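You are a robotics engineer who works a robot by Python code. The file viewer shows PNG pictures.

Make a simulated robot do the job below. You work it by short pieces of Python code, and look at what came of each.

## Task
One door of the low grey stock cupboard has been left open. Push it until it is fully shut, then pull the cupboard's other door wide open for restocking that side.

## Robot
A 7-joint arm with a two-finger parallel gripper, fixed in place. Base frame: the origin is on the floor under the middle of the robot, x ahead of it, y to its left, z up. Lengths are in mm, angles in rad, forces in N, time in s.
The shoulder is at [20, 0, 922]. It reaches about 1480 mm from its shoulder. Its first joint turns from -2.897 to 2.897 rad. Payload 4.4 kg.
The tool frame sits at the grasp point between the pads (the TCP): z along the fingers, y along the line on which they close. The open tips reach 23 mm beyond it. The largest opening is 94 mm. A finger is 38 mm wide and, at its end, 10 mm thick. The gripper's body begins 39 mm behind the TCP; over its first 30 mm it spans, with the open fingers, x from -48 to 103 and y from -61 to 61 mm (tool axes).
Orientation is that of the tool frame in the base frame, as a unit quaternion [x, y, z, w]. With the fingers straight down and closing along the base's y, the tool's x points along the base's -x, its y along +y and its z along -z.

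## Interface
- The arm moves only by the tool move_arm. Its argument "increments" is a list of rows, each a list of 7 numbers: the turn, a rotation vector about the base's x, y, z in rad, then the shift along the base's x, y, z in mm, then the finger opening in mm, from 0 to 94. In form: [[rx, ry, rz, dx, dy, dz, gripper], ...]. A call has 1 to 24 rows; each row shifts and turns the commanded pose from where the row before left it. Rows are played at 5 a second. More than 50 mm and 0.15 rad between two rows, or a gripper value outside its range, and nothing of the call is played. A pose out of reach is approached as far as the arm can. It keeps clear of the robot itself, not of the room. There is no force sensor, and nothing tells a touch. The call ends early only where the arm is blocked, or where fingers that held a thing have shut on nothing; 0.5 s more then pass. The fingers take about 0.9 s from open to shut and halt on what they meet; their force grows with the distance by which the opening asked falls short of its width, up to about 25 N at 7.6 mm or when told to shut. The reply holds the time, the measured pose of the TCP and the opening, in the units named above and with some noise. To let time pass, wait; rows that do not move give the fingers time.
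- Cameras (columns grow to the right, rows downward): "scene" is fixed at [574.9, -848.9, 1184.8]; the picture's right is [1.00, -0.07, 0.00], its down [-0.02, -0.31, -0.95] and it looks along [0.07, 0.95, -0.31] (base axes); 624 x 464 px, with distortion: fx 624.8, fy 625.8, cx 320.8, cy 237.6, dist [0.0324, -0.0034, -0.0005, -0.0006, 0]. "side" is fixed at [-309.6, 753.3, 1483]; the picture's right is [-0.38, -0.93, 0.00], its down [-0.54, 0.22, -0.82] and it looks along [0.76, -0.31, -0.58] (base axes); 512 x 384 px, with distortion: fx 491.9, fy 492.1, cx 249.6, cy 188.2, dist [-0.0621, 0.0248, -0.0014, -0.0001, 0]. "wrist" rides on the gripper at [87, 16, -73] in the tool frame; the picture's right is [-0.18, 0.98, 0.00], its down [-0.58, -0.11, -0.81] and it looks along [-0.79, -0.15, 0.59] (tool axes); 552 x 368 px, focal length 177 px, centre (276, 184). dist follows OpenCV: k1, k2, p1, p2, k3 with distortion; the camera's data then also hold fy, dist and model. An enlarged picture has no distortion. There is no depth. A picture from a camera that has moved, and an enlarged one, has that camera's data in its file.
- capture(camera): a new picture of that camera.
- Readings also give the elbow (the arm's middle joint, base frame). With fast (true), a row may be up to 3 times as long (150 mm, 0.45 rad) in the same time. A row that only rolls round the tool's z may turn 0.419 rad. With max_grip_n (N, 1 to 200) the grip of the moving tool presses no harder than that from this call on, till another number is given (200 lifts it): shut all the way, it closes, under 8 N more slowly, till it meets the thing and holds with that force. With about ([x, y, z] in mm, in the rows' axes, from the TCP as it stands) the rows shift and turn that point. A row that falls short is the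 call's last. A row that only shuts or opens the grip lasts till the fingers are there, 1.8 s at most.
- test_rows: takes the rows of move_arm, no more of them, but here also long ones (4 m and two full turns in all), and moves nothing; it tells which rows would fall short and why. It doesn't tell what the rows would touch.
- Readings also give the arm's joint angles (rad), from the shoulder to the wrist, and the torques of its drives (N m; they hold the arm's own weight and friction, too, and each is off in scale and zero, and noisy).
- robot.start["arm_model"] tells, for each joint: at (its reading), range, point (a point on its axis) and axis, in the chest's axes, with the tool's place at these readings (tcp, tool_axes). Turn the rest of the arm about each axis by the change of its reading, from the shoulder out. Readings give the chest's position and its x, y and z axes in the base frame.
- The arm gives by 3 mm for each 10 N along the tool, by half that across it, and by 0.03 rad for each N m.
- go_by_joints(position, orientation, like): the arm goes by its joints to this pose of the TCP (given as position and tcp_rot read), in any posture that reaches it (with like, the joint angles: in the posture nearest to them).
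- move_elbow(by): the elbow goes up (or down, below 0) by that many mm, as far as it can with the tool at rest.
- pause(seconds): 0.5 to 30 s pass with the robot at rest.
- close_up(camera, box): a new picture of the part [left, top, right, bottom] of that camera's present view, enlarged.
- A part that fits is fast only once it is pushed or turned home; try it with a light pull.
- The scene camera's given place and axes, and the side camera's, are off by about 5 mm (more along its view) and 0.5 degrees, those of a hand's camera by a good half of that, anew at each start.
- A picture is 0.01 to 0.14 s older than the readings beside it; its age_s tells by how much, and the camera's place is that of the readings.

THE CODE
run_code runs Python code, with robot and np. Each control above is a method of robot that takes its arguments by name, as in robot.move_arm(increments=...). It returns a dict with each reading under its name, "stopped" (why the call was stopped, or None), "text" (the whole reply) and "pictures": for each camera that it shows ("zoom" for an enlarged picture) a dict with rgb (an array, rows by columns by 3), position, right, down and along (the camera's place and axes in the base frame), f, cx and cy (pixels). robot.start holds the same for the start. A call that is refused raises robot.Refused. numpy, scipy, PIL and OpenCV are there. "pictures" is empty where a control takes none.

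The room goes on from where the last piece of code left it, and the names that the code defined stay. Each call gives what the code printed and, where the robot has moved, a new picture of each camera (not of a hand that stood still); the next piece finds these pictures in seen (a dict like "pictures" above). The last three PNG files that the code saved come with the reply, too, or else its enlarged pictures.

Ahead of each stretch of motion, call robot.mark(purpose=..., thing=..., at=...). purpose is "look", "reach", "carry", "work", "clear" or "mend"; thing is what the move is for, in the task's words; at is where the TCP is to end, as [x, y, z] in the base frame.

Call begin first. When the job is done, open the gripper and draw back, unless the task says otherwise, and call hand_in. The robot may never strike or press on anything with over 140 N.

Request:
begin()

```text
The code runs in /workdir/runs/start0.
time_s: 0.0
position: [536.3, 550.1, 939.2]
tcp_rot: [-0.001, 1.0, 0.0, 0.0]
finger_gap: 94.2
joint angles: [-0.817, 0.155, 0.407, 1.78, 0.0, 0.799, 0.817]
joint torques: [1.8, -48.28, -40.14, -18.38, 0.19, 0.61, -0.12]
elbow: [206.8, 198.5, 1517.1]
chest position: [1.0, -0.3, 922.7]
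chest axes: [[1.0, 0.0, 0.0], [0.0, 1.0, 0.0], [0.0, 0.0, 1.0]]
at 0 s; pictures: scene, wrist, side
```

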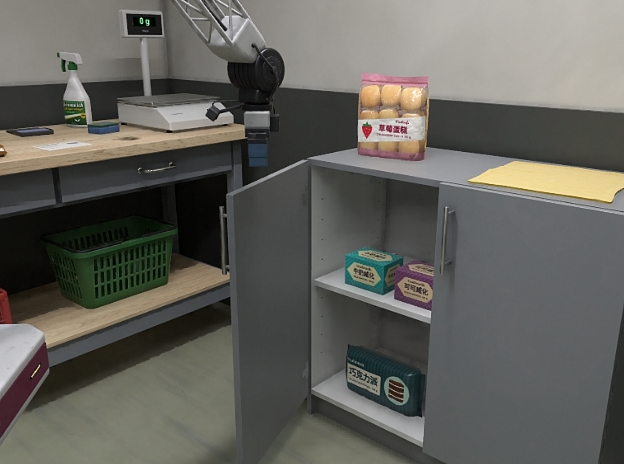

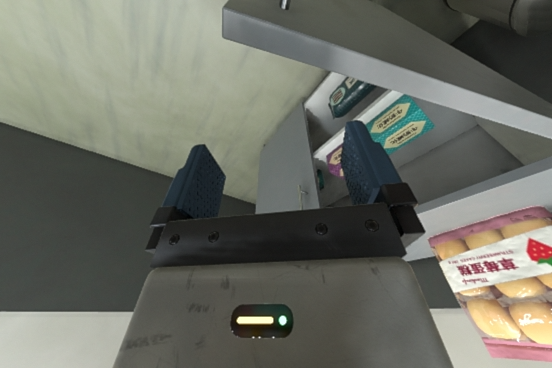

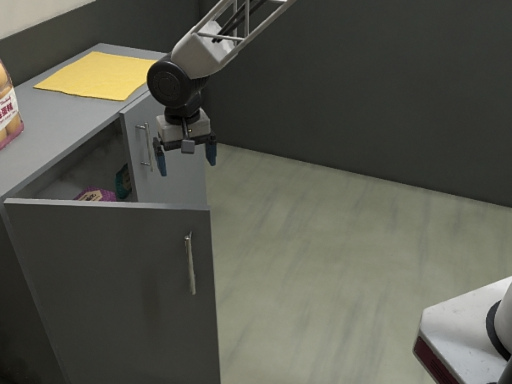

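```python
import json
s=robot.start
print(s.keys())
print(s['arm_model'])
for k,p in s['pictures'].items():
    print(k,{a:(b if a!='rgb' else b.shape) for a,b in p.items()})
from PIL import Image
for k,p in s['pictures'].items():
    im=Image.fromarray(p['rgb']); im=im.resize((im.width*2,im.height*2),Image.LANCZOS); im.save(k+'0.png')
```

```text
dict_keys(['stopped', 'text', 'time_s', 'position', 'tcp_rot', 'finger_gap', 'joint angles', 'joint torques', 'elbow', 'chest position', 'chest axes', 'pictures', 'arm_model'])
{'at': [-0.81681, 0.15586, 0.40666, 1.78058, 0.0, 0.79866, 0.81699], 'range': [[-2.86234, 2.86234], [-1.46608, 2.05949], [-0.45379, 1.65806], [0.03491, 2.56563], [-2.86234, 2.86234], [-2.00713, 2.00713], [-3.00197, 3.00197]], 'point': [[20.0, 0.0, -221.9], [20.0, 0.0, 0.0], [55.9, 38.3, 333.9], [207.6, 199.8, 593.7], [328.9, 329.0, 489.4], [537.0, 550.6, 193.4], [537.0, 550.6, 123.4]], 'axis': [[0.0, 0.0, -1.0], [-0.729, 0.6845, 0.0], [-0.729, 0.6845, 0.0], [-0.729, 0.6845, 0.0], [0.4903, 0.5222, -0.6978], [-0.729, 0.6845, 0.0], [-0.0001, -0.0001, -1.0]], 'slides': [False, False, False, False, False, False, False], 'tcp': [537.0, 550.5, 16.4], 'tool_axes': [[-1.0, 0.0, 0.0001], [0.0, 1.0, -0.0001], [-0.0001, -0.0001, -1.0]]}
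scene {'position': array([ 574.9, -848.9, 1184.8]), 'right': array([ 0.9976, -0.0699,  0.    ]), 'down': array([-0.0218, -0.3109, -0.9502]), 'along': array([ 0.0664,  0.9479, -0.3116]), 'f': 624.8, 'cx': 320.8, 'cy': 237.6, 'fy': 625.8, 'dist': array([ 0.0324, -0.0034, -0.0005, -0.0006,  0.    ]), 'model': 'radial', 'age_s': 0.07, 'rgb': (464, 624, 3)}
wrist {'position': array([ 449.7,  566.6, 1011.3]), 'right': array([0.183 , 0.9831, 0.    ]), 'down': array([ 0.5799, -0.1079,  0.8075]), 'along': array([ 0.7939, -0.1478, -0.5899]), 'f': 176.8, 'cx': 276.0, 'cy': 184.0, 'age_s': 0.088, 'rgb': (368, 552, 3)}
side {'position': array([-309.6,  753.3, 1483. ]), 'right': array([-0.3755, -0.9268,  0.    ]), 'down': array([-0.5369,  0.2175, -0.8151]), 'along': array([ 0.7554, -0.3061, -0.5793]), 'f': 491.9, 'cx': 249.6, 'cy': 188.2, 'fy': 492.1, 'dist': array([-0.0621,  0.0248, -0.0014, -0.0001,  0.    ]), 'model': 'radial', 'age_s': 0.078, 'rgb': (384, 512, 3)}
at 0 s; pictures: scene0.png, wrist0.png, side0.png
```

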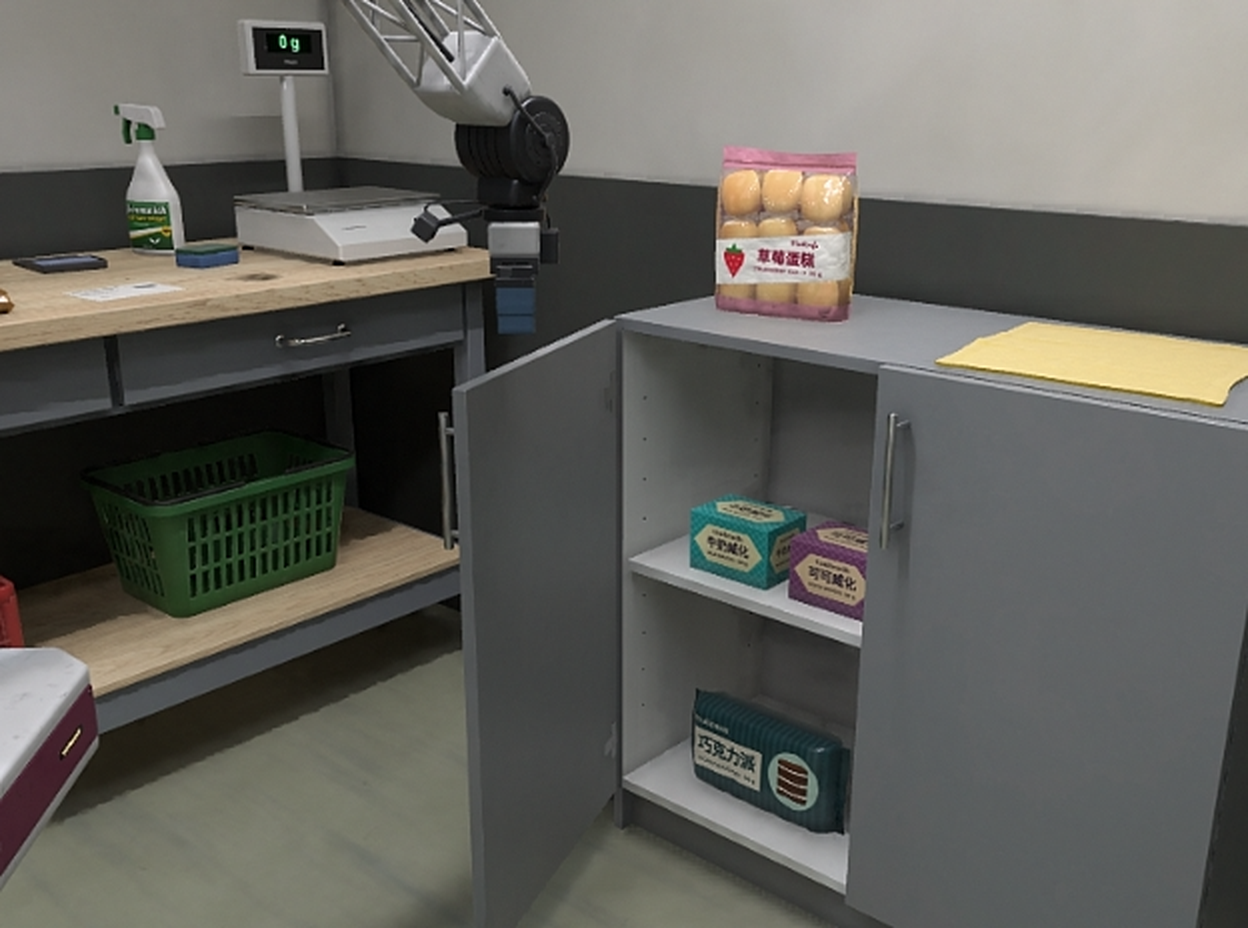

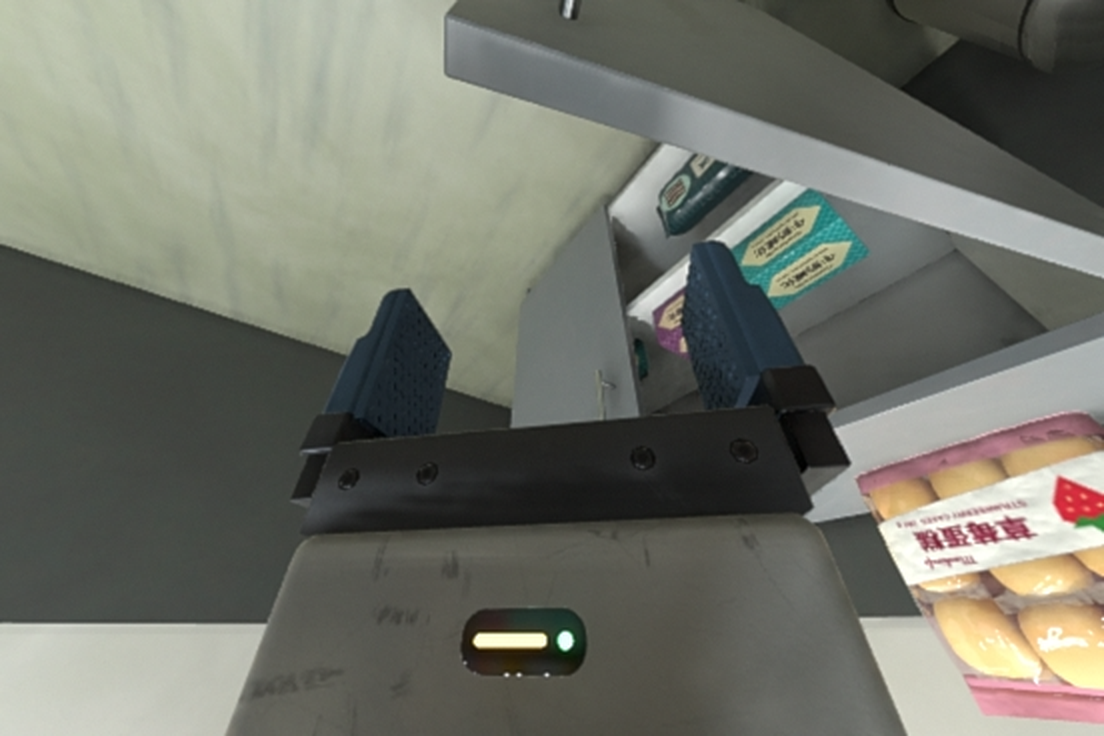

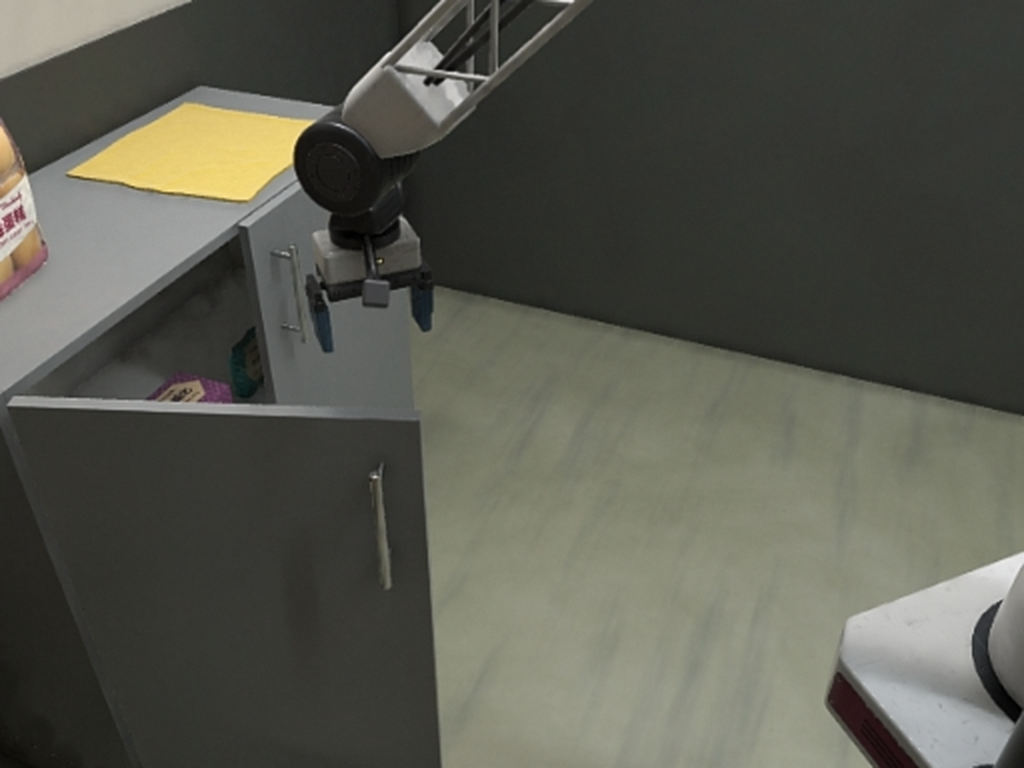

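```python
import cv2
Z={}
def zoom(name,cam,box):
    r=robot.close_up(camera=cam,box=box)
    p=r['pictures']['zoom']; Z[name]=p
    Image.fromarray(p['rgb']).save(name+'.png')
    print(name,{a:(b if a!='rgb' else b.shape) for a,b in p.items()})
    return p
zoom('a','scene',[200,140,340,290])
zoom('b','scene',[400,160,520,290])
zoom('c','side',[150,180,250,310])
```

```text
a {'position': array([ 574.9, -848.9, 1184.8]), 'right': array([ 0.9976, -0.0699,  0.    ]), 'down': array([-0.0218, -0.3109, -0.9502]), 'along': array([ 0.0664,  0.9479, -0.3116]), 'f': 1914.4, 'cx': 467.3, 'cy': 298.0, 'age_s': 0.07, 'rgb': (458, 624, 3)}
b {'position': array([ 574.9, -848.9, 1184.8]), 'right': array([ 0.9976, -0.0699,  0.    ]), 'down': array([-0.0218, -0.3109, -0.9502]), 'along': array([ 0.0664,  0.9479, -0.3116]), 'f': 2209.1, 'cx': -179.2, 'cy': 273.4, 'age_s': 0.07, 'rgb': (458, 624, 3)}
c {'position': array([-309.6,  753.3, 1483. ]), 'right': array([-0.3755, -0.9268,  0.    ]), 'down': array([-0.5369,  0.2175, -0.8151]), 'along': array([ 0.7554, -0.3061, -0.5793]), 'f': 1444.2, 'cx': 402.5, 'cy': 23.9, 'age_s': 0.078, 'rgb': (384, 512, 3)}
at 0 s; pictures: a.png, b.png, c.png
```

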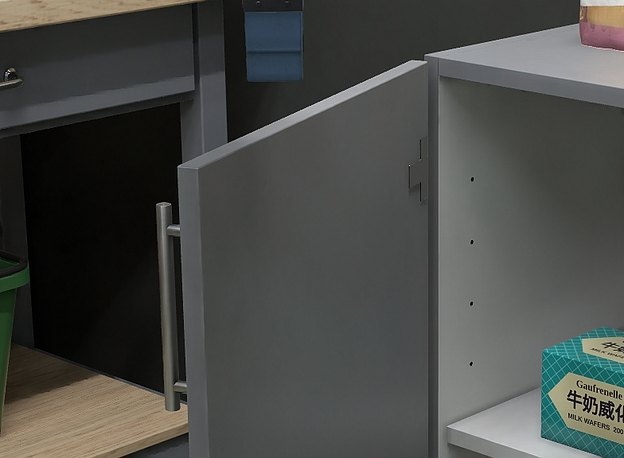

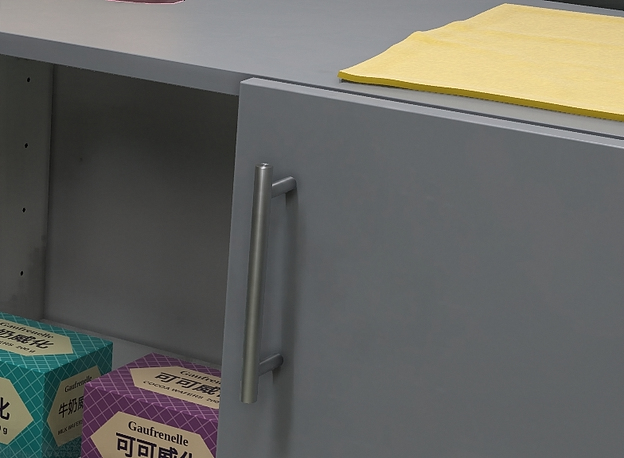

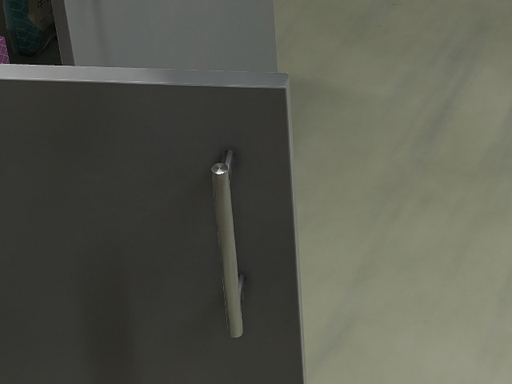

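```python
zoom('d','side',[0,160,100,260])
zoom('e','side',[95,90,205,200])
zoom('f','scene',[484,150,624,464])
```

```text
d {'position': array([-309.6,  753.3, 1483. ]), 'right': array([-0.3755, -0.9268,  0.    ]), 'down': array([-0.5369,  0.2175, -0.8151]), 'along': array([ 0.7554, -0.3061, -0.5793]), 'f': 1860.2, 'cx': 1020.1, 'cy': 107.3, 'age_s': 0.078, 'rgb': (384, 512, 3)}
e {'position': array([-309.6,  753.3, 1483. ]), 'right': array([-0.3755, -0.9268,  0.    ]), 'down': array([-0.5369,  0.2175, -0.8151]), 'along': array([ 0.7554, -0.3061, -0.5793]), 'f': 1705.9, 'cx': 603.5, 'cy': 342.6, 'age_s': 0.078, 'rgb': (384, 512, 3)}
f {'position': array([ 574.9, -848.9, 1184.8]), 'right': array([ 0.9976, -0.0699,  0.    ]), 'down': array([-0.0218, -0.3109, -0.9502]), 'along': array([ 0.0664,  0.9479, -0.3116]), 'f': 917.9, 'cx': 151.0, 'cy': 128.0, 'age_s': 0.07, 'rgb': (458, 624, 3)}
at 0 s; pictures: d.png, e.png, f.png
```

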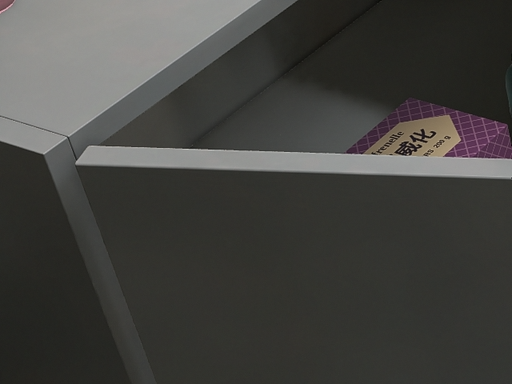

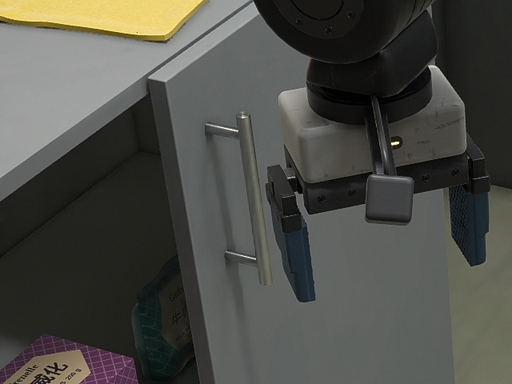

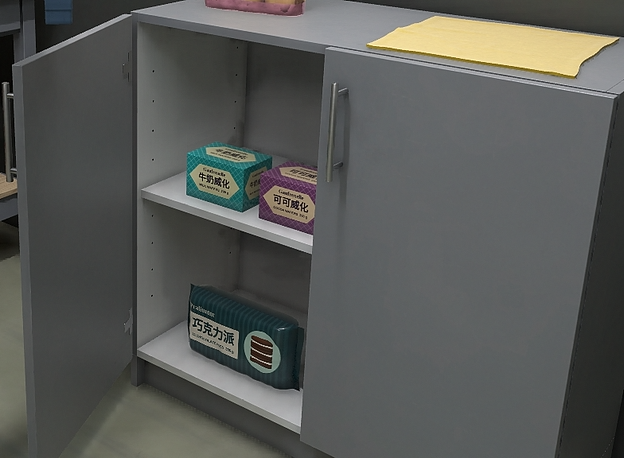

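```python
def ray(p,u,v):
    if 'dist' in p:
        K=np.array([[p['f'],0,p['cx']],[0,p['fy'],p['cy']],[0,0,1]])
        x,y=cv2.undistortPoints(np.array([[[u,v]]],float),K,np.array(p['dist'],float))[0,0]
    else:
        x,y=(u-p['cx'])/p['f'],(v-p['cy'])/p['f']
    d=x*np.array(p['right'])+y*np.array(p['down'])+np.array(p['along'])
    return np.array(p['position'],float),d/np.linalg.norm(d)
def tri(*obs):
    A=np.zeros((3,3));b=np.zeros(3);R=[]
    for n,u,v in obs:
        o,d=ray(Z[n],u,v);M=np.eye(3)-np.outer(d,d);A+=M;b+=M@o;R.append((o,M))
    X=np.linalg.solve(A,b)
    return X.round(1),[round(float(np.linalg.norm(M@(X-o))),1) for o,M in R]
def atz(n,u,v,z):
    o,d=ray(Z[n],u,v);return (o+d*(z-o[2])/d[2]).round(1)
def proj(p,X):
    X=np.atleast_2d(X)-p['position']
    c=np.stack([X@p['right'],X@p['down'],X@p['along']],1)
    if 'dist' in p:
        K=np.array([[p['f'],0,p['cx']],[0,p['fy'],p['cy']],[0,0,1]])
        return cv2.projectPoints(c,np.zeros(3),np.zeros(3),K,np.array(p['dist'],float))[0][:,0]
    return c[:,:2]/c[:,2:]*p['f']+[p['cx'],p['cy']]
for k,p in s['pictures'].items(): Z[k+'0']=p
print('L handle top',tri(('a',163.5,204),('c',219.5,169)))
print('L handle bot',tri(('a',172.5,408),('c',236.5,333)))
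print('L door free outer top',tri(('a',178,166),('c',286,87)), tri(('a',178,166),('c',286,87),('wrist0',222.5,7)))
print('L door free inner top',tri(('a',197,168),('c',288,74)), tri(('a',197,168),('c',288,74),('wrist0',223,37.5)))
print('L door hinge outer top',tri(('a',412,60),('d',76,164)))
print('L door hinge inner top',tri(('a',427,62),('d',89,146)))
print('carcass corner',tri(('a',424,55),('d',45,154)))
print('carcass corner in',tri(('a',438,58),('d',68,136)))
print('R handle top',tri(('b',264,165),('e',243,115)))
print('R handle bot',tri(('b',249,401),('e',266,283)))
print('R post top',tri(('b',292,184),('e',207,129)))
print('R post bot',tri(('b',279,361),('e',226,256)))
print('R door free outer top',tri(('b',240,82),('e',164,82)))
print('R door free inner top',tri(('b',254,77),('e',148,77)))
print('finger tips', proj(Z['a'],[[536.3,550.1-47,916],[536.3,550.1+47,916]]),proj(Z['e'],[[536.3,550.1-52,916],[536.3,550.1+52,916]]))
zoom('g','scene',[560,180,624,240])
zoom('h','side',[60,20,200,140])
zoom('i','scene',[220,90,300,180])
```

```text
L handle top (array([447.8, 581. , 802.8]), [9.0, 9.0])
L handle bot (array([447.5, 579.6, 635.4]), [9.1, 9.1])
L door free outer top (array([464.8, 524.1, 847. ]), [9.0, 9.0]) (array([466.3, 525.3, 846.5]), [9.9, 8.3, 2.6])
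L door free inner top (array([478.9, 518. , 846.9]), [9.0, 9.0]) (array([480.8, 519. , 846.4]), [10.2, 8.0, 3.0])
L door hinge outer top (array([652.7, 929.7, 845.6]), [10.2, 10.2])
L door hinge inner top (array([666.7, 922.7, 845.6]), [11.0, 11.0])
carcass corner (array([664.9, 945.1, 847.7]), [10.8, 10.8])
carcass corner in (array([677.8, 933.2, 847.5]), [11.4, 11.4])
R handle top (array([975.3, 553.8, 803.4]), [11.2, 11.2])
R handle bot (array([976.2, 552.8, 634.5]), [11.7, 11.7])
R post top (array([1003.4,  581.2,  781.8]), [11.2, 11.2])
R post bot (array([1003.6,  580.7,  653.3]), [11.9, 11.9])
R door free outer top (array([971.6, 613.8, 846.6]), [11.5, 11.5])
R door free inner top (array([984. , 624.4, 847.3]), [11.4, 11.4])
finger tips [[280.44445946  67.49815275]
 [283.2481473   43.10923207]] [[471.15536191 265.08849285]
 [304.8007515  300.71891778]]
g {'position': array([ 574.9, -848.9, 1184.8]), 'right': array([ 0.9976, -0.0699,  0.    ]), 'down': array([-0.0218, -0.3109, -0.9502]), 'along': array([ 0.0664,  0.9479, -0.3116]), 'f': 4797.9, 'cx': -1759.0, 'cy': 439.4, 'age_s': 0.07, 'rgb': (458, 624, 3)}
h {'position': array([-309.6,  753.3, 1483. ]), 'right': array([-0.3755, -0.9268,  0.    ]), 'down': array([-0.5369,  0.2175, -0.8151]), 'along': array([ 0.7554, -0.3061, -0.5793]), 'f': 1546.7, 'cx': 636.3, 'cy': 535.5, 'age_s': 0.078, 'rgb': (384, 512, 3)}
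i {'position': array([ 574.9, -848.9, 1184.8]), 'right': array([ 0.9976, -0.0699,  0.    ]), 'down': array([-0.0218, -0.3109, -0.9502]), 'along': array([ 0.0664,  0.9479, -0.3116]), 'f': 3197.1, 'cx': 622.5, 'cy': 752.0, 'age_s': 0.07, 'rgb': (458, 624, 3)}
at 0 s; pictures: g.png, h.png, i.png
```

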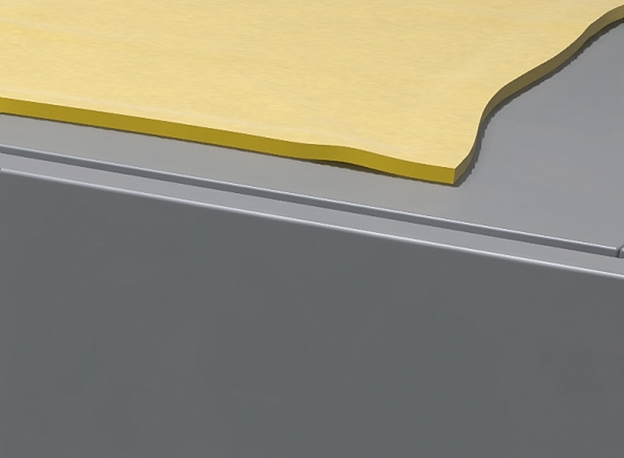

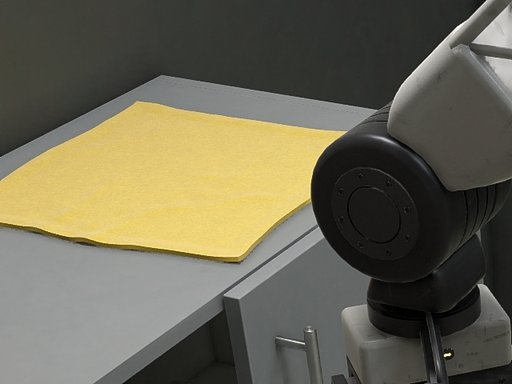

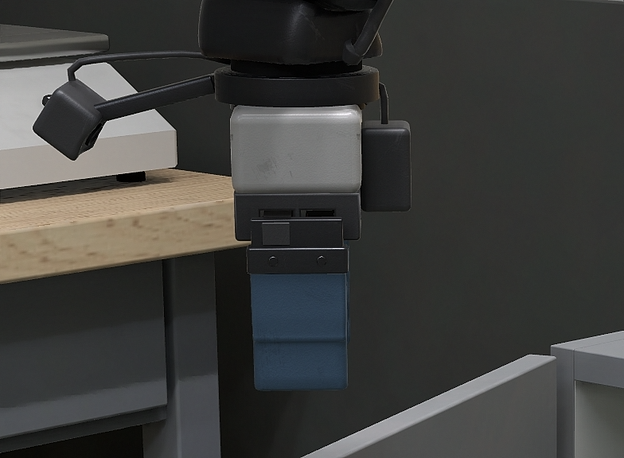

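```python
zoom('j','side',[145,120,230,185])
zoom('k','wrist',[200,0,330,70])
zoom('l','wrist',[250,90,350,220])
T=np.array(s['position'])
for sy in (-1,1):
  for sx in (-1,1):
    for yy in (47,57):
      X=T+[19*sx,yy*sy,-23]
      print(sx,sy,yy,proj(Z['j'],X).round(1),proj(Z['i'],X).round(1),proj(Z['wrist0'],X).round(1))
```

```text
j {'position': array([-309.6,  753.3, 1483. ]), 'right': array([-0.3755, -0.9268,  0.    ]), 'down': array([-0.5369,  0.2175, -0.8151]), 'along': array([ 0.7554, -0.3061, -0.5793]), 'f': 2895.8, 'cx': 622.4, 'cy': 402.5, 'age_s': 0.078, 'rgb': (384, 512, 3)}
k {'position': array([ 449.7,  566.6, 1011.3]), 'right': array([0.183 , 0.9831, 0.    ]), 'down': array([ 0.5799, -0.1079,  0.8075]), 'along': array([ 0.7939, -0.1478, -0.5899]), 'f': 750.7, 'cx': 322.7, 'cy': 781.3, 'age_s': 0.088, 'rgb': (368, 552, 3)}
l {'position': array([ 449.7,  566.6, 1011.3]), 'right': array([0.183 , 0.9831, 0.    ]), 'down': array([ 0.5799, -0.1079,  0.8075]), 'along': array([ 0.7939, -0.1478, -0.5899]), 'f': 500.5, 'cx': 208.1, 'cy': 266.1, 'age_s': 0.088, 'rgb': (368, 552, 3)}
-1 -1 47 [[401.3 300.2]] [[265.6 367.2]] [[201.7 138.4]]
-1 -1 57 [[427.9 294.4]] [[264.8 371.9]] [[188.2 140.5]]
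1 -1 47 [[368.2 247.1]] [[355.1 366. ]] [[225.  173.7]]
1 -1 57 [[394.3 241.6]] [[354.9 370.6]] [[213.9 175.1]]
-1 1 47 [[142.8 356.4]] [[273.1 326.4]] [[347.1 115.3]]
-1 1 57 [[114.5 362.6]] [[273.8 322.4]] [[364.9 112.5]]
1 1 47 [[116.1 300.3]] [[357.1 325.3]] [[340.4 159.4]]
1 1 57 [[ 88.4 306.1]] [[357.3 321.3]] [[354.1 157.7]]
at 0 s; pictures: j.png, k.png, l.png
```

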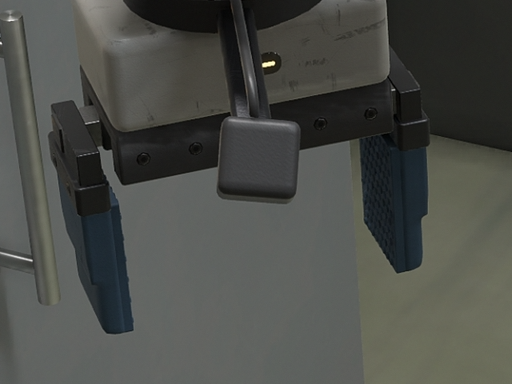

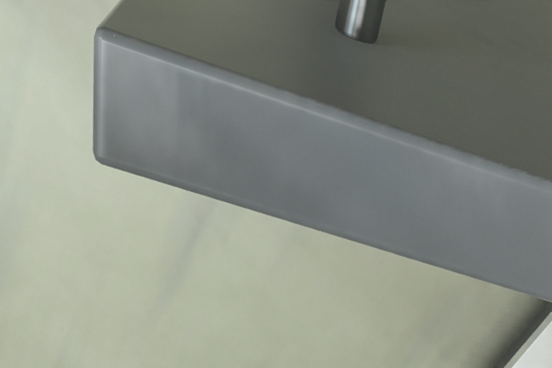

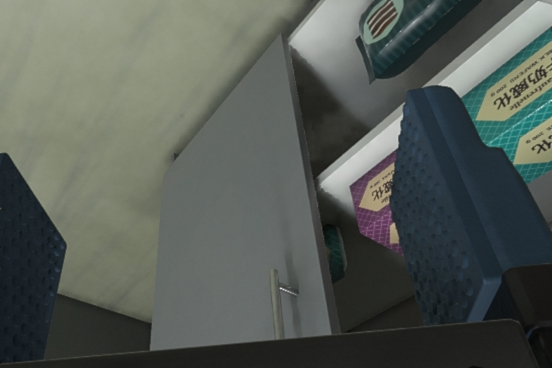

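```python
from scipy.optimize import least_squares
from scipy.spatial.transform import Rotation as Rot
camof={'a':0,'b':0,'f':0,'g':0,'i':0,'scene0':0,'c':1,'d':1,'e':1,'h':1,'j':1,'side0':1,'k':2,'l':2,'wrist0':2}
def corr(p,e):
    # e: rotation and shift in the camera's own axes
    q=dict(p);B=np.stack([p['right'],p['down'],p['along']],1)
    B2=B@Rot.from_rotvec(e[:3]).as_matrix()
    q['right'],q['down'],q['along']=B2.T;q['position']=np.array(p['position'])+B@e[3:];return q
known=[('j',T+[-19,-47,-23],397,273),('j',T+[-19,-57,-23],422,268),('j',T+[-19,47,-23],133,331),('j',T+[-19,57,-23],106,335),('j',T+[19,-47,-23],363,221),
('i',T+[-19,-57,-23],255,390),('i',T+[19,-57,-23],346.5,389),('wrist0',T+[-19,-47,-23],204,144),('wrist0',T+[19,-47,-23],225.5,177),('wrist0',T+[-19,47,-23],346,121)]
pts={'Lht':[('a',163.5,204),('c',219.5,169)],'Lhb':[('a',172.5,408),('c',236.5,333)],
'Lfo':[('a',178,166),('c',286,87),('k',96,27)],'Lfi':[('a',197,168),('c',288,74),('k',95,162)],
'Lho':[('a',412,60),('d',76,164)],'Lhi':[('a',427,62),('d',89,146)],'cc':[('a',424,55),('d',45,154)],'cci':[('a',438,58),('d',68,136)],
'Rht':[('b',264,165),('e',243,115)],'Rhb':[('b',249,401),('e',266,283),('l',273.5,270)],'Rpt':[('b',292,184),('e',207,129)],'Rpb':[('b',279,361),('e',226,256),('l',298,293)],
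'Rfo':[('b',240,82),('e',164,82)],'Rfi':[('b',254,77),('e',148,77)],'Rfob':[('f',300,440),('l',283,33)]}
names=list(pts)
x0=np.concatenate([np.zeros(18)]+[tri(*pts[n])[0] for n in names])
def res(x):
    E=x[:18].reshape(3,6);P=dict(zip(names,x[18:].reshape(-1,3)));r=[]
    for c in range(3):
        k=0.6 if c==2 else 1
        r+=list(E[c,:3]/(0.006*k))+list(E[c,3:]/(np.array([4,4,7])*k))
    def ob(n,X,u,v,sg):
        return list((proj(corr(Z[n],E[camof[n]]),X)[0]-[u,v])/sg)
    for n,X,u,v in known: r+=ob(n,X,u,v,2.5 if n!='wrist0' else 1.5)
    for n in names:
        for o in pts[n]: r+=ob(o[0],P[n],o[1],o[2],1.5)
    for a,b in [('Lht','Lhb'),('Rht','Rhb'),('Rpt','Rpb'),('Rfo','Rfob')]: r+=list((P[a]-P[b])[:2]/0.3)
    for a in ['Lfi','Lho','Lhi','Rfo','Rfi']: r.append((P[a]-P['Lfo'])[2]/0.3)
    r.append((P['Lht']-P['Rht'])[2]/.3);r.append((P['Lhb']-P['Rhb'])[2]/.3)
    return np.array(r)
sol=least_squares(res,x0,x_scale='jac')
E=sol.x[:18].reshape(3,6);P=dict(zip(names,sol.x[18:].reshape(-1,3)))
np.set_printoptions(suppress=True,precision=4)
print(E,sol.cost,np.abs(sol.fun).max())
for n in names: print(n,P[n].round(1))
Zraw=dict(Z)
for n in camof: Z[n]=corr(Zraw[n],E[camof[n]])
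zt=P['Rfo'][2]
print('R hinge outer top',atz('f',615,98,zt),atz('g',2,170,zt),atz('g',622,276,zt),atz('g',619,249,zt+2))
print('L width',np.linalg.norm(P['Lfo']-P['Lho']),np.linalg.norm(P['Lfi']-P['Lhi']))
print('back corner',atz('h',161,75,zt+2))
```

```text
[[ 0.006   0.003  -0.0039  0.5564 -0.4178  3.665 ]
 [-0.0043  0.0011  0.0005  0.4887  4.7837  5.1282]
 [ 0.0022 -0.0005 -0.0007 -0.4107 -2.3536 -3.3372]] 8.296329421994171 1.19592215107902
Lht [446.9 583.2 803.5]
Lhb [446.9 583.2 635.8]
Lfo [463.5 527.4 847.1]
Lfi [479.2 520.2 847.1]
Lho [652.1 929.  847.1]
Lhi [666.5 922.2 847.1]
cc [664.6 944.4 849.3]
cci [677.6 932.6 849.2]
Rht [974.2 554.1 803.5]
Rhb [974.3 554.1 635.7]
Rpt [1002.2  581.7  782.2]
Rpb [1002.2  581.7  654.1]
Rfo [970.3 613.6 847. ]
Rfi [982.9 624.4 847.1]
Rfob [970.3 613.6  84.9]
R hinge outer top [1286.2  297.1  847. ] [1162.6  418.9  847. ] [1278.1  303.8  847. ] [1287.3  322.2  849. ]
L width 443.67415143109446 443.5057598991228
back corner [1584.5  592.6  849. ]
at 0 s; pictures: none, as the robot has not moved
```

```python
U=np.array([1,-1,0])/2**.5; W=np.array([1,1,0])/2**.5; EZ=np.array([0,0,1.])
HL=np.array([653.0,929.5,0]); HR=np.array([1284.5,299.3,0])
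def ori(yaw,pitch):
    y,p=np.radians([yaw,pitch]);d=np.array([np.cos(y),np.sin(y),0])
    z=d*np.cos(p)-EZ*np.sin(p);x=-d*np.sin(p)-EZ*np.cos(p)
    return Rot.from_matrix(np.stack([x,np.cross(z,x),z],1))
def Lfr(a):
    R=Rot.from_euler('z',-a,degrees=True);return HL,R.apply(U),R.apply(-W)
def Rfr(a):
    R=Rot.from_euler('z',a,degrees=True);return HR,R.apply(-U),R.apply(-W)
def boxpts(x,y,z,n=6):
    return np.array(np.meshgrid(np.linspace(*x,n),np.linspace(*y,n),np.linspace(*z,n))).reshape(3,-1).T
def handpts(g):
    f=np.vstack([boxpts((-19,19),(g/2,g/2+10),(-39,23)),boxpts((-19,19),(-g/2-10,-g/2),(-39,23))])
    b=np.vstack([boxpts((-48,103),(-61,61),(-100,-39),12),boxpts((-60,60),(-65,65),(-240,-100),8)])
    return f,b
def ddoor(X,fr):
    H,t,n=fr;q=np.stack([(X-H)@t,(X-H)@n,X[:,2]],1)
    lo,hi=np.array([0,-18,85]),np.array([445,0,847]);e=np.maximum(lo-q,q-hi)
    dd=np.linalg.norm(np.maximum(e,0),axis=1)+np.minimum(e.max(1),0)
    dh=np.sqrt((q[:,0]-401)**2+(q[:,1]-39)**2+np.maximum(0,np.maximum(636-q[:,2],q[:,2]-797))**2)-6.5
    return round(dd.min(),1),round(dh.min(),1)
def clear(pose,fr):
    p,R,g=pose;f,b=handpts(g);return ddoor(R.apply(f)+p,fr),ddoor(R.apply(b)+p,fr)
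def torows(p0,R0,poses):
    rows=[]
    for p,R,g in poses:
        rows.append([float(v) for v in list((R*R0.inv()).as_rotvec())+list(p-p0)+[g]]);p0,R0=p,R
    return rows
PIT=32
def pushpose(a,gap=0,r=310,z=785):
    yaw=np.interp(a,[0,70],[32,0]);R=ori(yaw,PIT);H,t,n=Lfr(a)
    ext=(R.apply(handpts(0)[0])@-n).max()
    return H+r*t+(ext+gap)*n+z*EZ,R,0
def bez(Ps,t):
    Ps=[np.array(p,float) for p in Ps]
    while len(Ps)>1: Ps=[a*(1-t)+b*t for a,b in zip(Ps,Ps[1:])]
    return Ps[0]
sm=lambda t:t*t*(3-2*t)
cur=[np.array(s['position'],float),Rot.from_quat(s['tcp_rot'])]
pe=pushpose(70.2,18)[0];n0=Lfr(70.2)[2]
N=13;reach=[]
for i in range(1,N+1):
    t=sm(i/N)
    reach.append((bez([cur[0],[465,620,945],pe+55*n0+[0,0,45],pe],t),ori(0,90+(PIT-90)*t),max(0,94*(1-i/8))))
rows=torows(*cur,reach)
for po,r in zip(reach,rows): print(po[0].round(0),round(np.linalg.norm(r[:3]),3),round(np.linalg.norm(r[3:6]),1),clear(po,Lfr(70.2)))
print(robot.test_rows(increments=rows)['text'])
for a in (70,50,30,10,0): print(a,pushpose(a)[0].round(0),clear(pushpose(a),Lfr(a)))
BAR=np.array([974.2,554.1,742.])
def pullpose(a,g=0,back=4):
    Rz=Rot.from_euler('z',a,degrees=True);d=np.array([np.cos(np.radians(32)),np.sin(np.radians(32)),0])
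    return HR+Rz.apply(BAR-back*d-HR),Rz*ori(32,PIT),g
print(clear(pullpose(0,40),Rfr(0)),clear(pullpose(0,40),Lfr(0)))
allp=[reach[5],reach[-1]]+[pushpose(a) for a in (50,25,0)]+[pullpose(0,40,60)]+[pullpose(a) for a in range(0,106,15)]
print(robot.test_rows(increments=torows(*cur,allp))['text'])
for z in (800,850,900): print('bench',z,atz('scene0',245,125,z),atz('scene0',0,163,z))
```

```text
[533. 554. 939.] 0.017 5.0 ((np.float64(69.1), np.float64(130.7)), (np.float64(130.3), np.float64(173.4)))
[523. 563. 939.] 0.047 13.8 ((np.float64(67.7), np.float64(125.9)), (np.float64(126.9), np.float64(169.3)))
[509. 578. 935.] 0.072 20.6 ((np.float64(63.0), np.float64(118.2)), (np.float64(120.4), np.float64(161.2)))
[494. 597. 927.] 0.092 25.6 ((np.float64(53.1), np.float64(102.4)), (np.float64(110.3), np.float64(148.4)))
[479. 617. 912.] 0.106 29.0 ((np.float64(42.9), np.float64(83.6)), (np.float64(99.2), np.float64(131.3)))
[466. 636. 892.] 0.114 30.5 ((np.float64(34.1), np.float64(67.9)), (np.float64(87.1), np.float64(110.5)))
[457. 653. 869.] 0.117 29.7 ((np.float64(29.7), np.float64(62.4)), (np.float64(75.2), np.float64(88.4)))
[454. 665. 846.] 0.114 26.9 ((np.float64(36.6), np.float64(68.0)), (np.float64(64.0), np.float64(68.8)))
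[456. 672. 824.] 0.106 22.8 ((np.float64(37.7), np.float64(72.6)), (np.float64(53.4), np.float64(52.6)))
[461. 674. 807.] 0.092 18.3 ((np.float64(33.7), np.float64(74.5)), (np.float64(43.8), np.float64(39.3)))
[468. 673. 794.] 0.072 14.1 ((np.float64(26.9), np.float64(73.4)), (np.float64(36.6), np.float64(29.0)))
[474. 671. 787.] 0.047 9.5 ((np.float64(20.6), np.float64(71.2)), (np.float64(31.7), np.float64(22.3)))
[477. 670. 785.] 0.017 3.6 ((np.float64(18.0), np.float64(70.1)), (np.float64(30.0), np.float64(20.2)))
every row is in reach
70 [494. 662. 785.] ((np.float64(-0.0), np.float64(62.7)), (np.float64(12.2), np.float64(11.7)))
50 [595. 623. 785.] ((np.float64(0.0), np.float64(69.8)), (np.float64(23.6), np.float64(19.9)))
30 [704. 622. 785.] ((np.float64(-0.0), np.float64(73.8)), (np.float64(34.2), np.float64(29.6)))
10 [806. 658. 785.] ((np.float64(0.0), np.float64(74.8)), (np.float64(30.2), np.float64(40.7)))
0 [850. 688. 785.] ((np.float64(0.0), np.float64(74.0)), (np.float64(24.8), np.float64(46.1)))
((np.float64(7.6), np.float64(12.1)), (np.float64(39.8), np.float64(7.3))) ((np.float64(25.0), np.float64(52.6)), (np.float64(35.9), np.float64(21.7)))
would fall short: row 6, 7 (row 6: joint 3, 5 at its end (1 is at the shoulder); short by 14.0 mm and 0.035 rad; another posture of the arm reaches the last pose)
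bench 800 [ 439.2 2026.8  800. ] [-278.4 1158.   800. ]
bench 850 [ 457.  1652.9  850. ] [-167.2  897.2  850. ]
bench 900 [ 474.8 1279.   900. ] [-56.  636.4 900. ]
at 0 s; pictures: scene, wrist, side
```

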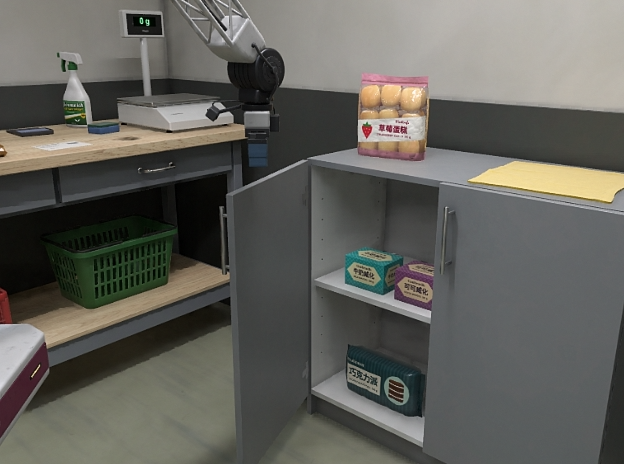

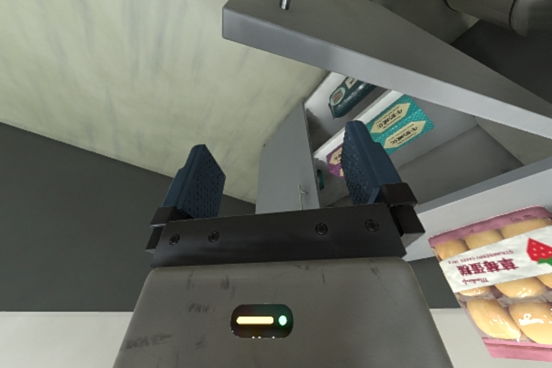

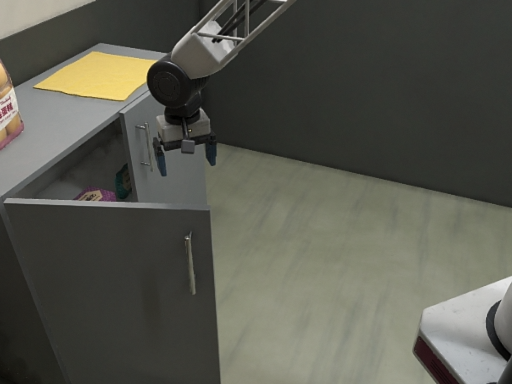

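```python
PIT=60
def clear(pose,fr):
    p,R,g=pose;f,b=handpts(g);return [float(v) for v in ddoor(R.apply(f)+p,fr)+ddoor(R.apply(b)+p,fr)]
def pushpose(a,gap=0,r=315,z=812):
    yaw=45-a*60/70;R=ori(yaw,PIT);H,t,n=Lfr(a)
    ext=(R.apply(handpts(0)[0])@-n).max()
    return H+r*t+(ext+gap)*n+z*EZ,R,0
pe=pushpose(70.2,15)[0]
N=11;reach=[]
for i in range(1,N+1):
    t=sm(i/N)
    reach.append((bez([cur[0],[470,620,945],pe+45*n0+[0,0,45],pe],t),ori((45-70.2*60/70)*t,90+(PIT-90)*t),max(0,94*(1-i/7))))
rows=torows(*cur,reach)
for po,r in zip(reach,rows): print(po[0].round(0),round(np.linalg.norm(r[:3]),3),round(np.linalg.norm(r[3:6]),1),clear(po,Lfr(70.2)))
for a in (70,50,30,10,0): print(a,pushpose(a)[0].round(0),clear(pushpose(a),Lfr(a)))
BAR=np.array([974.2,554.1,772.]);GY=45
def pullpose(a,g=0,back=3):
    Rz=Rot.from_euler('z',a,degrees=True);d=np.array([np.cos(np.radians(GY)),np.sin(np.radians(GY)),0])
    return HR+Rz.apply(BAR-back*d-HR),Rz*ori(GY,PIT),g
print(clear(pullpose(0,44),Rfr(0)),clear(pullpose(0,44),Lfr(0)))
allp=[reach[5],reach[-1]]+[pushpose(a) for a in (50,25,0)]+[pullpose(0,40,60)]+[pullpose(a) for a in range(0,106,15)]
print(robot.test_rows(increments=torows(*cur,allp))['text'])
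for uv in [(358,154),(423,160),(468,181),(611,202)]:
    X=atz('scene0',*uv,849);print(X,X@U,X@W)
```

```text
[532. 555. 939.] 0.015 6.7 [69.2, 130.4, 130.7, 173.9]
[520. 568. 939.] 0.037 17.8 [67.8, 125.2, 128.1, 170.8]
[504. 587. 934.] 0.056 25.4 [62.1, 114.1, 121.9, 163.4]
[487. 609. 923.] 0.069 29.7 [52.3, 96.1, 112.3, 150.8]
[473. 631. 905.] 0.077 31.1 [40.5, 79.5, 99.5, 133.5]
[464. 648. 883.] 0.08 29.7 [30.5, 71.0, 83.9, 113.3]
[461. 660. 861.] 0.077 26.0 [31.8, 71.1, 67.6, 93.6]
[464. 666. 840.] 0.069 21.3 [30.9, 69.9, 52.1, 75.9]
[470. 667. 825.] 0.056 16.7 [24.9, 69.9, 38.6, 61.2]
[476. 665. 815.] 0.037 11.5 [18.1, 69.5, 29.2, 50.8]
[479. 663. 812.] 0.014 4.4 [15.0, 69.1, 25.7, 46.8]
70 [493. 656. 812.] [0.0, 67.2, 18.1, 39.3]
50 [597. 618. 812.] [-0.0, 68.0, 19.5, 41.4]
30 [707. 618. 812.] [-0.0, 68.7, 21.1, 43.3]
10 [811. 655. 812.] [-0.0, 69.2, 22.9, 45.3]
0 [856. 687. 812.] [-0.0, 69.5, 23.5, 46.4]
[14.3, 14.1, 20.2, 13.6] [20.5, 53.1, 19.3, 29.7]
every row is in reach
[ 821.9 1005.5  849. ] -129.82480502585014 1292.1669319402968
[995.6 900.8 849. ] 67.03372285648473 1340.9572998421686
[1043.7  624.9  849. ] 296.13631996092613 1179.878375087873
[1287.3  406.1  849. ] 623.1024955815856 1197.4146232612995
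at 0 s; pictures: scene, wrist, side
```

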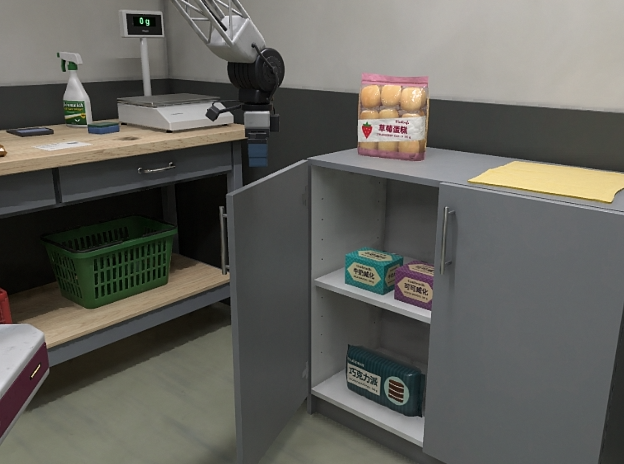

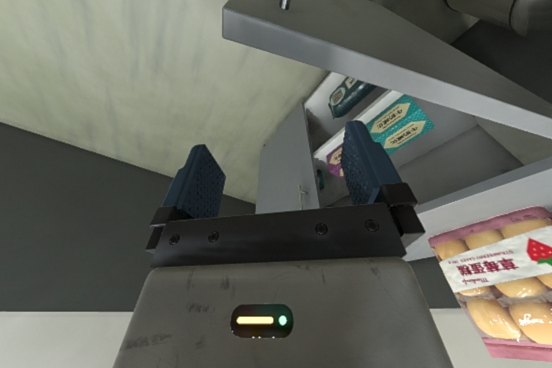

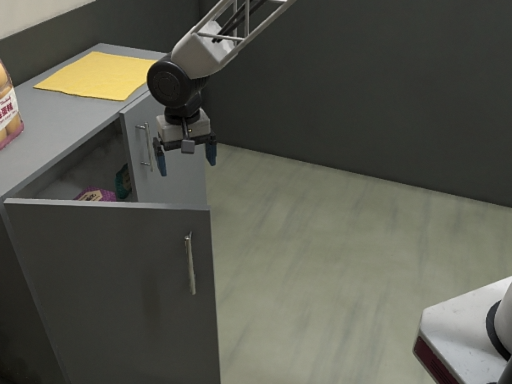

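```python
LOG=[]
def go(poses,**kw):
    rows=torows(*cur,poses)
    r=robot.move_arm(increments=rows,**kw);LOG.append(r)
    print(r['text']);print('stopped',r['stopped'])
    cur[0],cur[1]=poses[-1][0].copy(),poses[-1][1]
    print('err',(np.array(r['position'])-cur[0]).round(1),(Rot.from_quat(r['tcp_rot'])*cur[1].inv()).as_rotvec().round(3))
    return r
robot.mark(purpose='reach',thing='open door of the stock cupboard',at=[float(v) for v in pe])
r=go(reach)
```

```text
time_s: 2.6
position: [479.2, 664.2, 811.0]
tcp_rot: [0.127, 0.958, -0.031, 0.257]
finger_gap: 0.1
joint angles: [-1.072, 0.248, 0.604, 1.651, -0.857, 0.696, 2.025]
joint torques: [0.6, -54.82, -43.12, -15.84, -0.29, 0.72, -0.18]
elbow: [196.9, 326.1, 1438.4]
joints allow a turn about the tool's z of: [1.047, -5.061]
chest position: [1.0, -0.3, 922.7]
chest axes: [[1.0, 0.0001, 0.0], [-0.0001, 1.0, 0.0], [0.0, 0.0, 1.0]]
stopped None
err [ 0.4  0.9 -1. ] [ 0.006 -0.001  0.003]
at 3 s; pictures: scene, wrist, side
```

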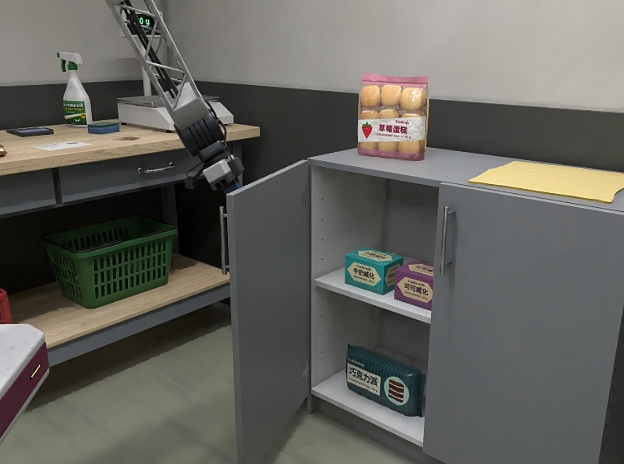

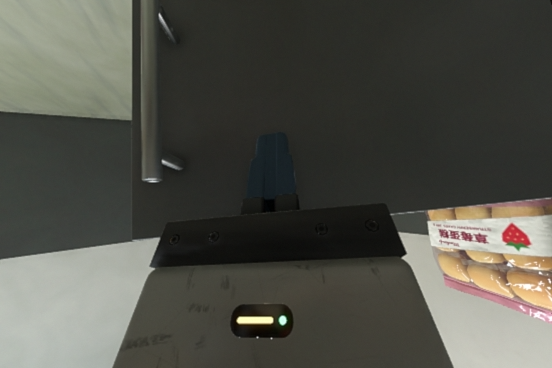

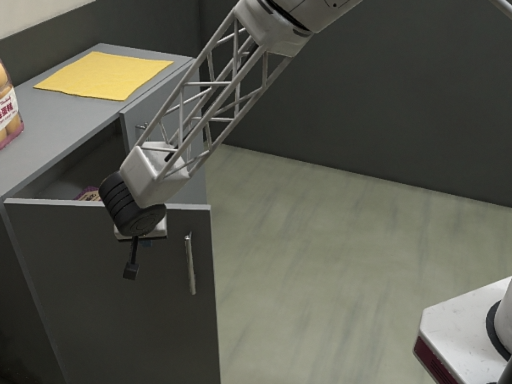

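```python
ci={'scene':0,'side':1,'wrist':2}
def zoom(name,cam,box):
    p=robot.close_up(camera=cam,box=box)['pictures']['zoom'];Zraw[name]=p;camof[name]=ci[cam];Z[name]=corr(p,E[ci[cam]])
    Image.fromarray(p['rgb']).save(name+'.png');return Z[name]
def keep(tag):
    for k,p in seen.items():
        if k in ci: Zraw[k+tag]=p;camof[k+tag]=ci[k];Z[k+tag]=corr(p,E[ci[k]])
keep('1')
print(proj(Z['wrist1'],[P['Lht'],P['Lfo']]))
zoom('a1','scene',[200,140,340,290]);zoom('c1','side',[150,180,250,310]);zoom('h1','side',[140,30,230,100])
print(proj(Z['h1'],HR+847*EZ))
```

```text
[[151.1622 181.84  ]
 [131.5134 242.1354]]
[[326.0681 161.7758]]
at 3 s; pictures: a1.png, c1.png, h1.png
```

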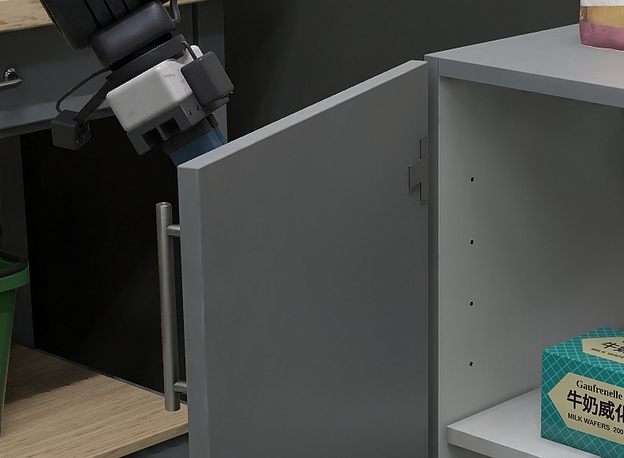

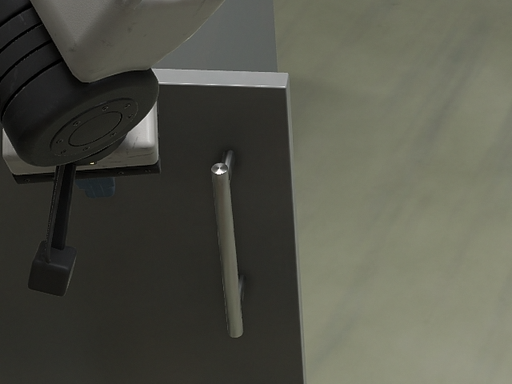

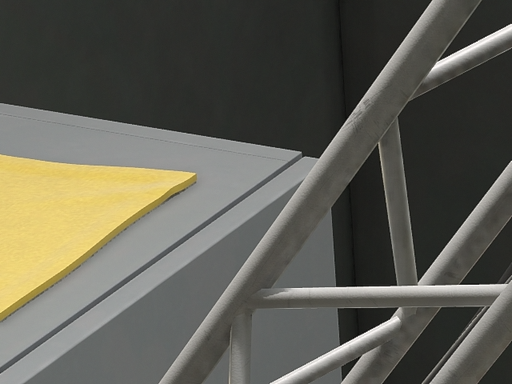

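```python
def prof(N,up,dn):
    v=np.array([min(1,(i+.7)/up,(N-i-.4)/dn) for i in range(N)]);return np.cumsum(v)/v.sum()
ang=72.9-(72.9-1.0)*prof(24,6,6)
poses=[pushpose(a) if a<70.2 else pushpose(70.2,np.radians(a-70.2)*315) for a in ang]
print(ang.round(1))
print(robot.test_rows(increments=torows(*cur,poses))['text'])
robot.mark(purpose='work',thing='open door of the stock cupboard',at=[float(v) for v in pushpose(0)[0]])
r=go(poses)
zoom('b2','scene',[400,160,480,230]);zoom('e2','side',[95,90,175,160])
```

```text
[72.4 71.3 69.6 67.1 64.1 60.3 56.4 52.5 48.5 44.6 40.7 36.8 32.8 28.9
 25.  21.  17.1 13.2  9.5  6.5  4.1  2.4  1.4  1. ]
every row is in reach
time_s: 7.8
position: [852.9, 684.9, 812.1]
tcp_rot: [-0.362, 0.895, 0.097, 0.24]
finger_gap: 0.1
joint angles: [-0.681, 0.716, 0.131, 1.494, 0.162, 0.283, -0.234]
joint torques: [2.15, -73.75, -48.03, -18.66, 0.43, -0.22, -0.12]
elbow: [413.2, 318.0, 1367.1]
joints allow a turn about the tool's z of: [3.142, -2.793]
chest position: [1.0, -0.3, 922.7]
chest axes: [[1.0, 0.0, 0.0], [0.0, 1.0, 0.0], [0.0, 0.0, 1.0]]
stopped None
err [1.2 1.4 0.1] [ 0.    -0.    -0.002]
at 8 s; pictures: scene, wrist, side, b2.png, e2.png
```

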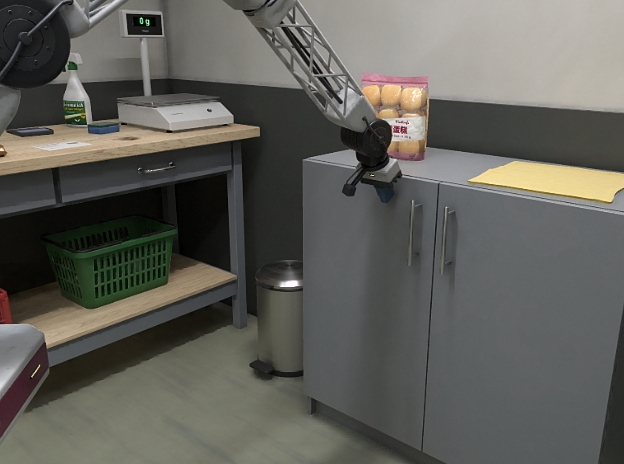

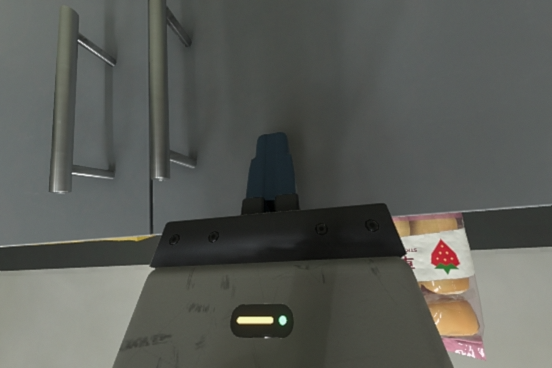

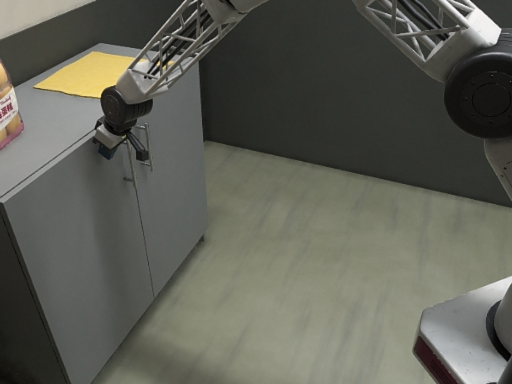

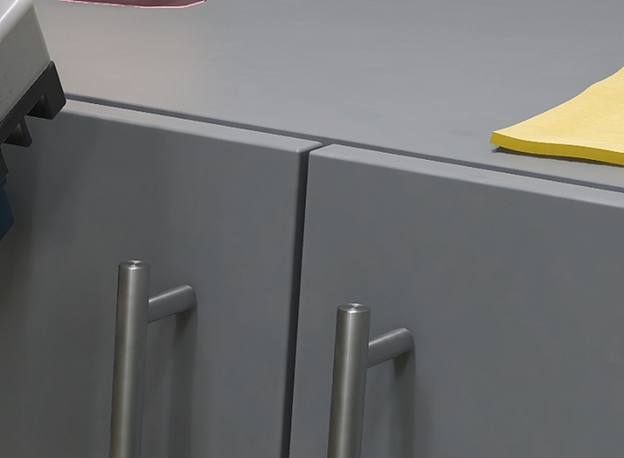

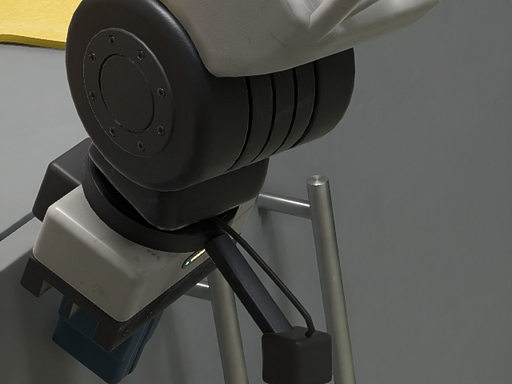

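```python
keep('2')
for nm,uv,z in [('Lc',(300,152),847),('Rc',(310,153),847),('L edge',(65,110),847),('R edge',(622,207),847),('Lh',(134,264),803.5),('Rh',(353,308),803.5)]:
    X=atz('b2',*uv,z);print(nm,X,round(X@U,1),round(X@W,1))
zoom('w2','wrist',[20,130,220,260]);zoom('b3','scene',[420,168,460,198]);zoom('e3','side',[110,200,190,320])
print(proj(Z['w2'],[P['Rht'],P['Rpt'],P['Rfo']]),proj(Z['wrist2'],[P['Rht'],P['Rhb'],P['Rpb']]))
```

```text
Lc [966.9 613.4 847. ] 250.0 1117.4
Rc [970.2 611.6 847. ] 253.6 1118.5
L edge [894.2 689.8 847. ] 144.5 1120.1
R edge [1058.3  522.5  847. ] 378.9 1117.8
Lh [908.4 619.9 803.5] 204.0 1080.7
Rh [973.6 553.1 803.5] 297.3 1079.5
[[111.2557 177.4534]
 [256.0981 126.846 ]
 [360.5131 295.0799]] [[ 60.3097 192.642 ]
 [ 69.9939  11.9633]
 [114.8779  62.8771]]
at 8 s; pictures: w2.png, b3.png, e3.png
```

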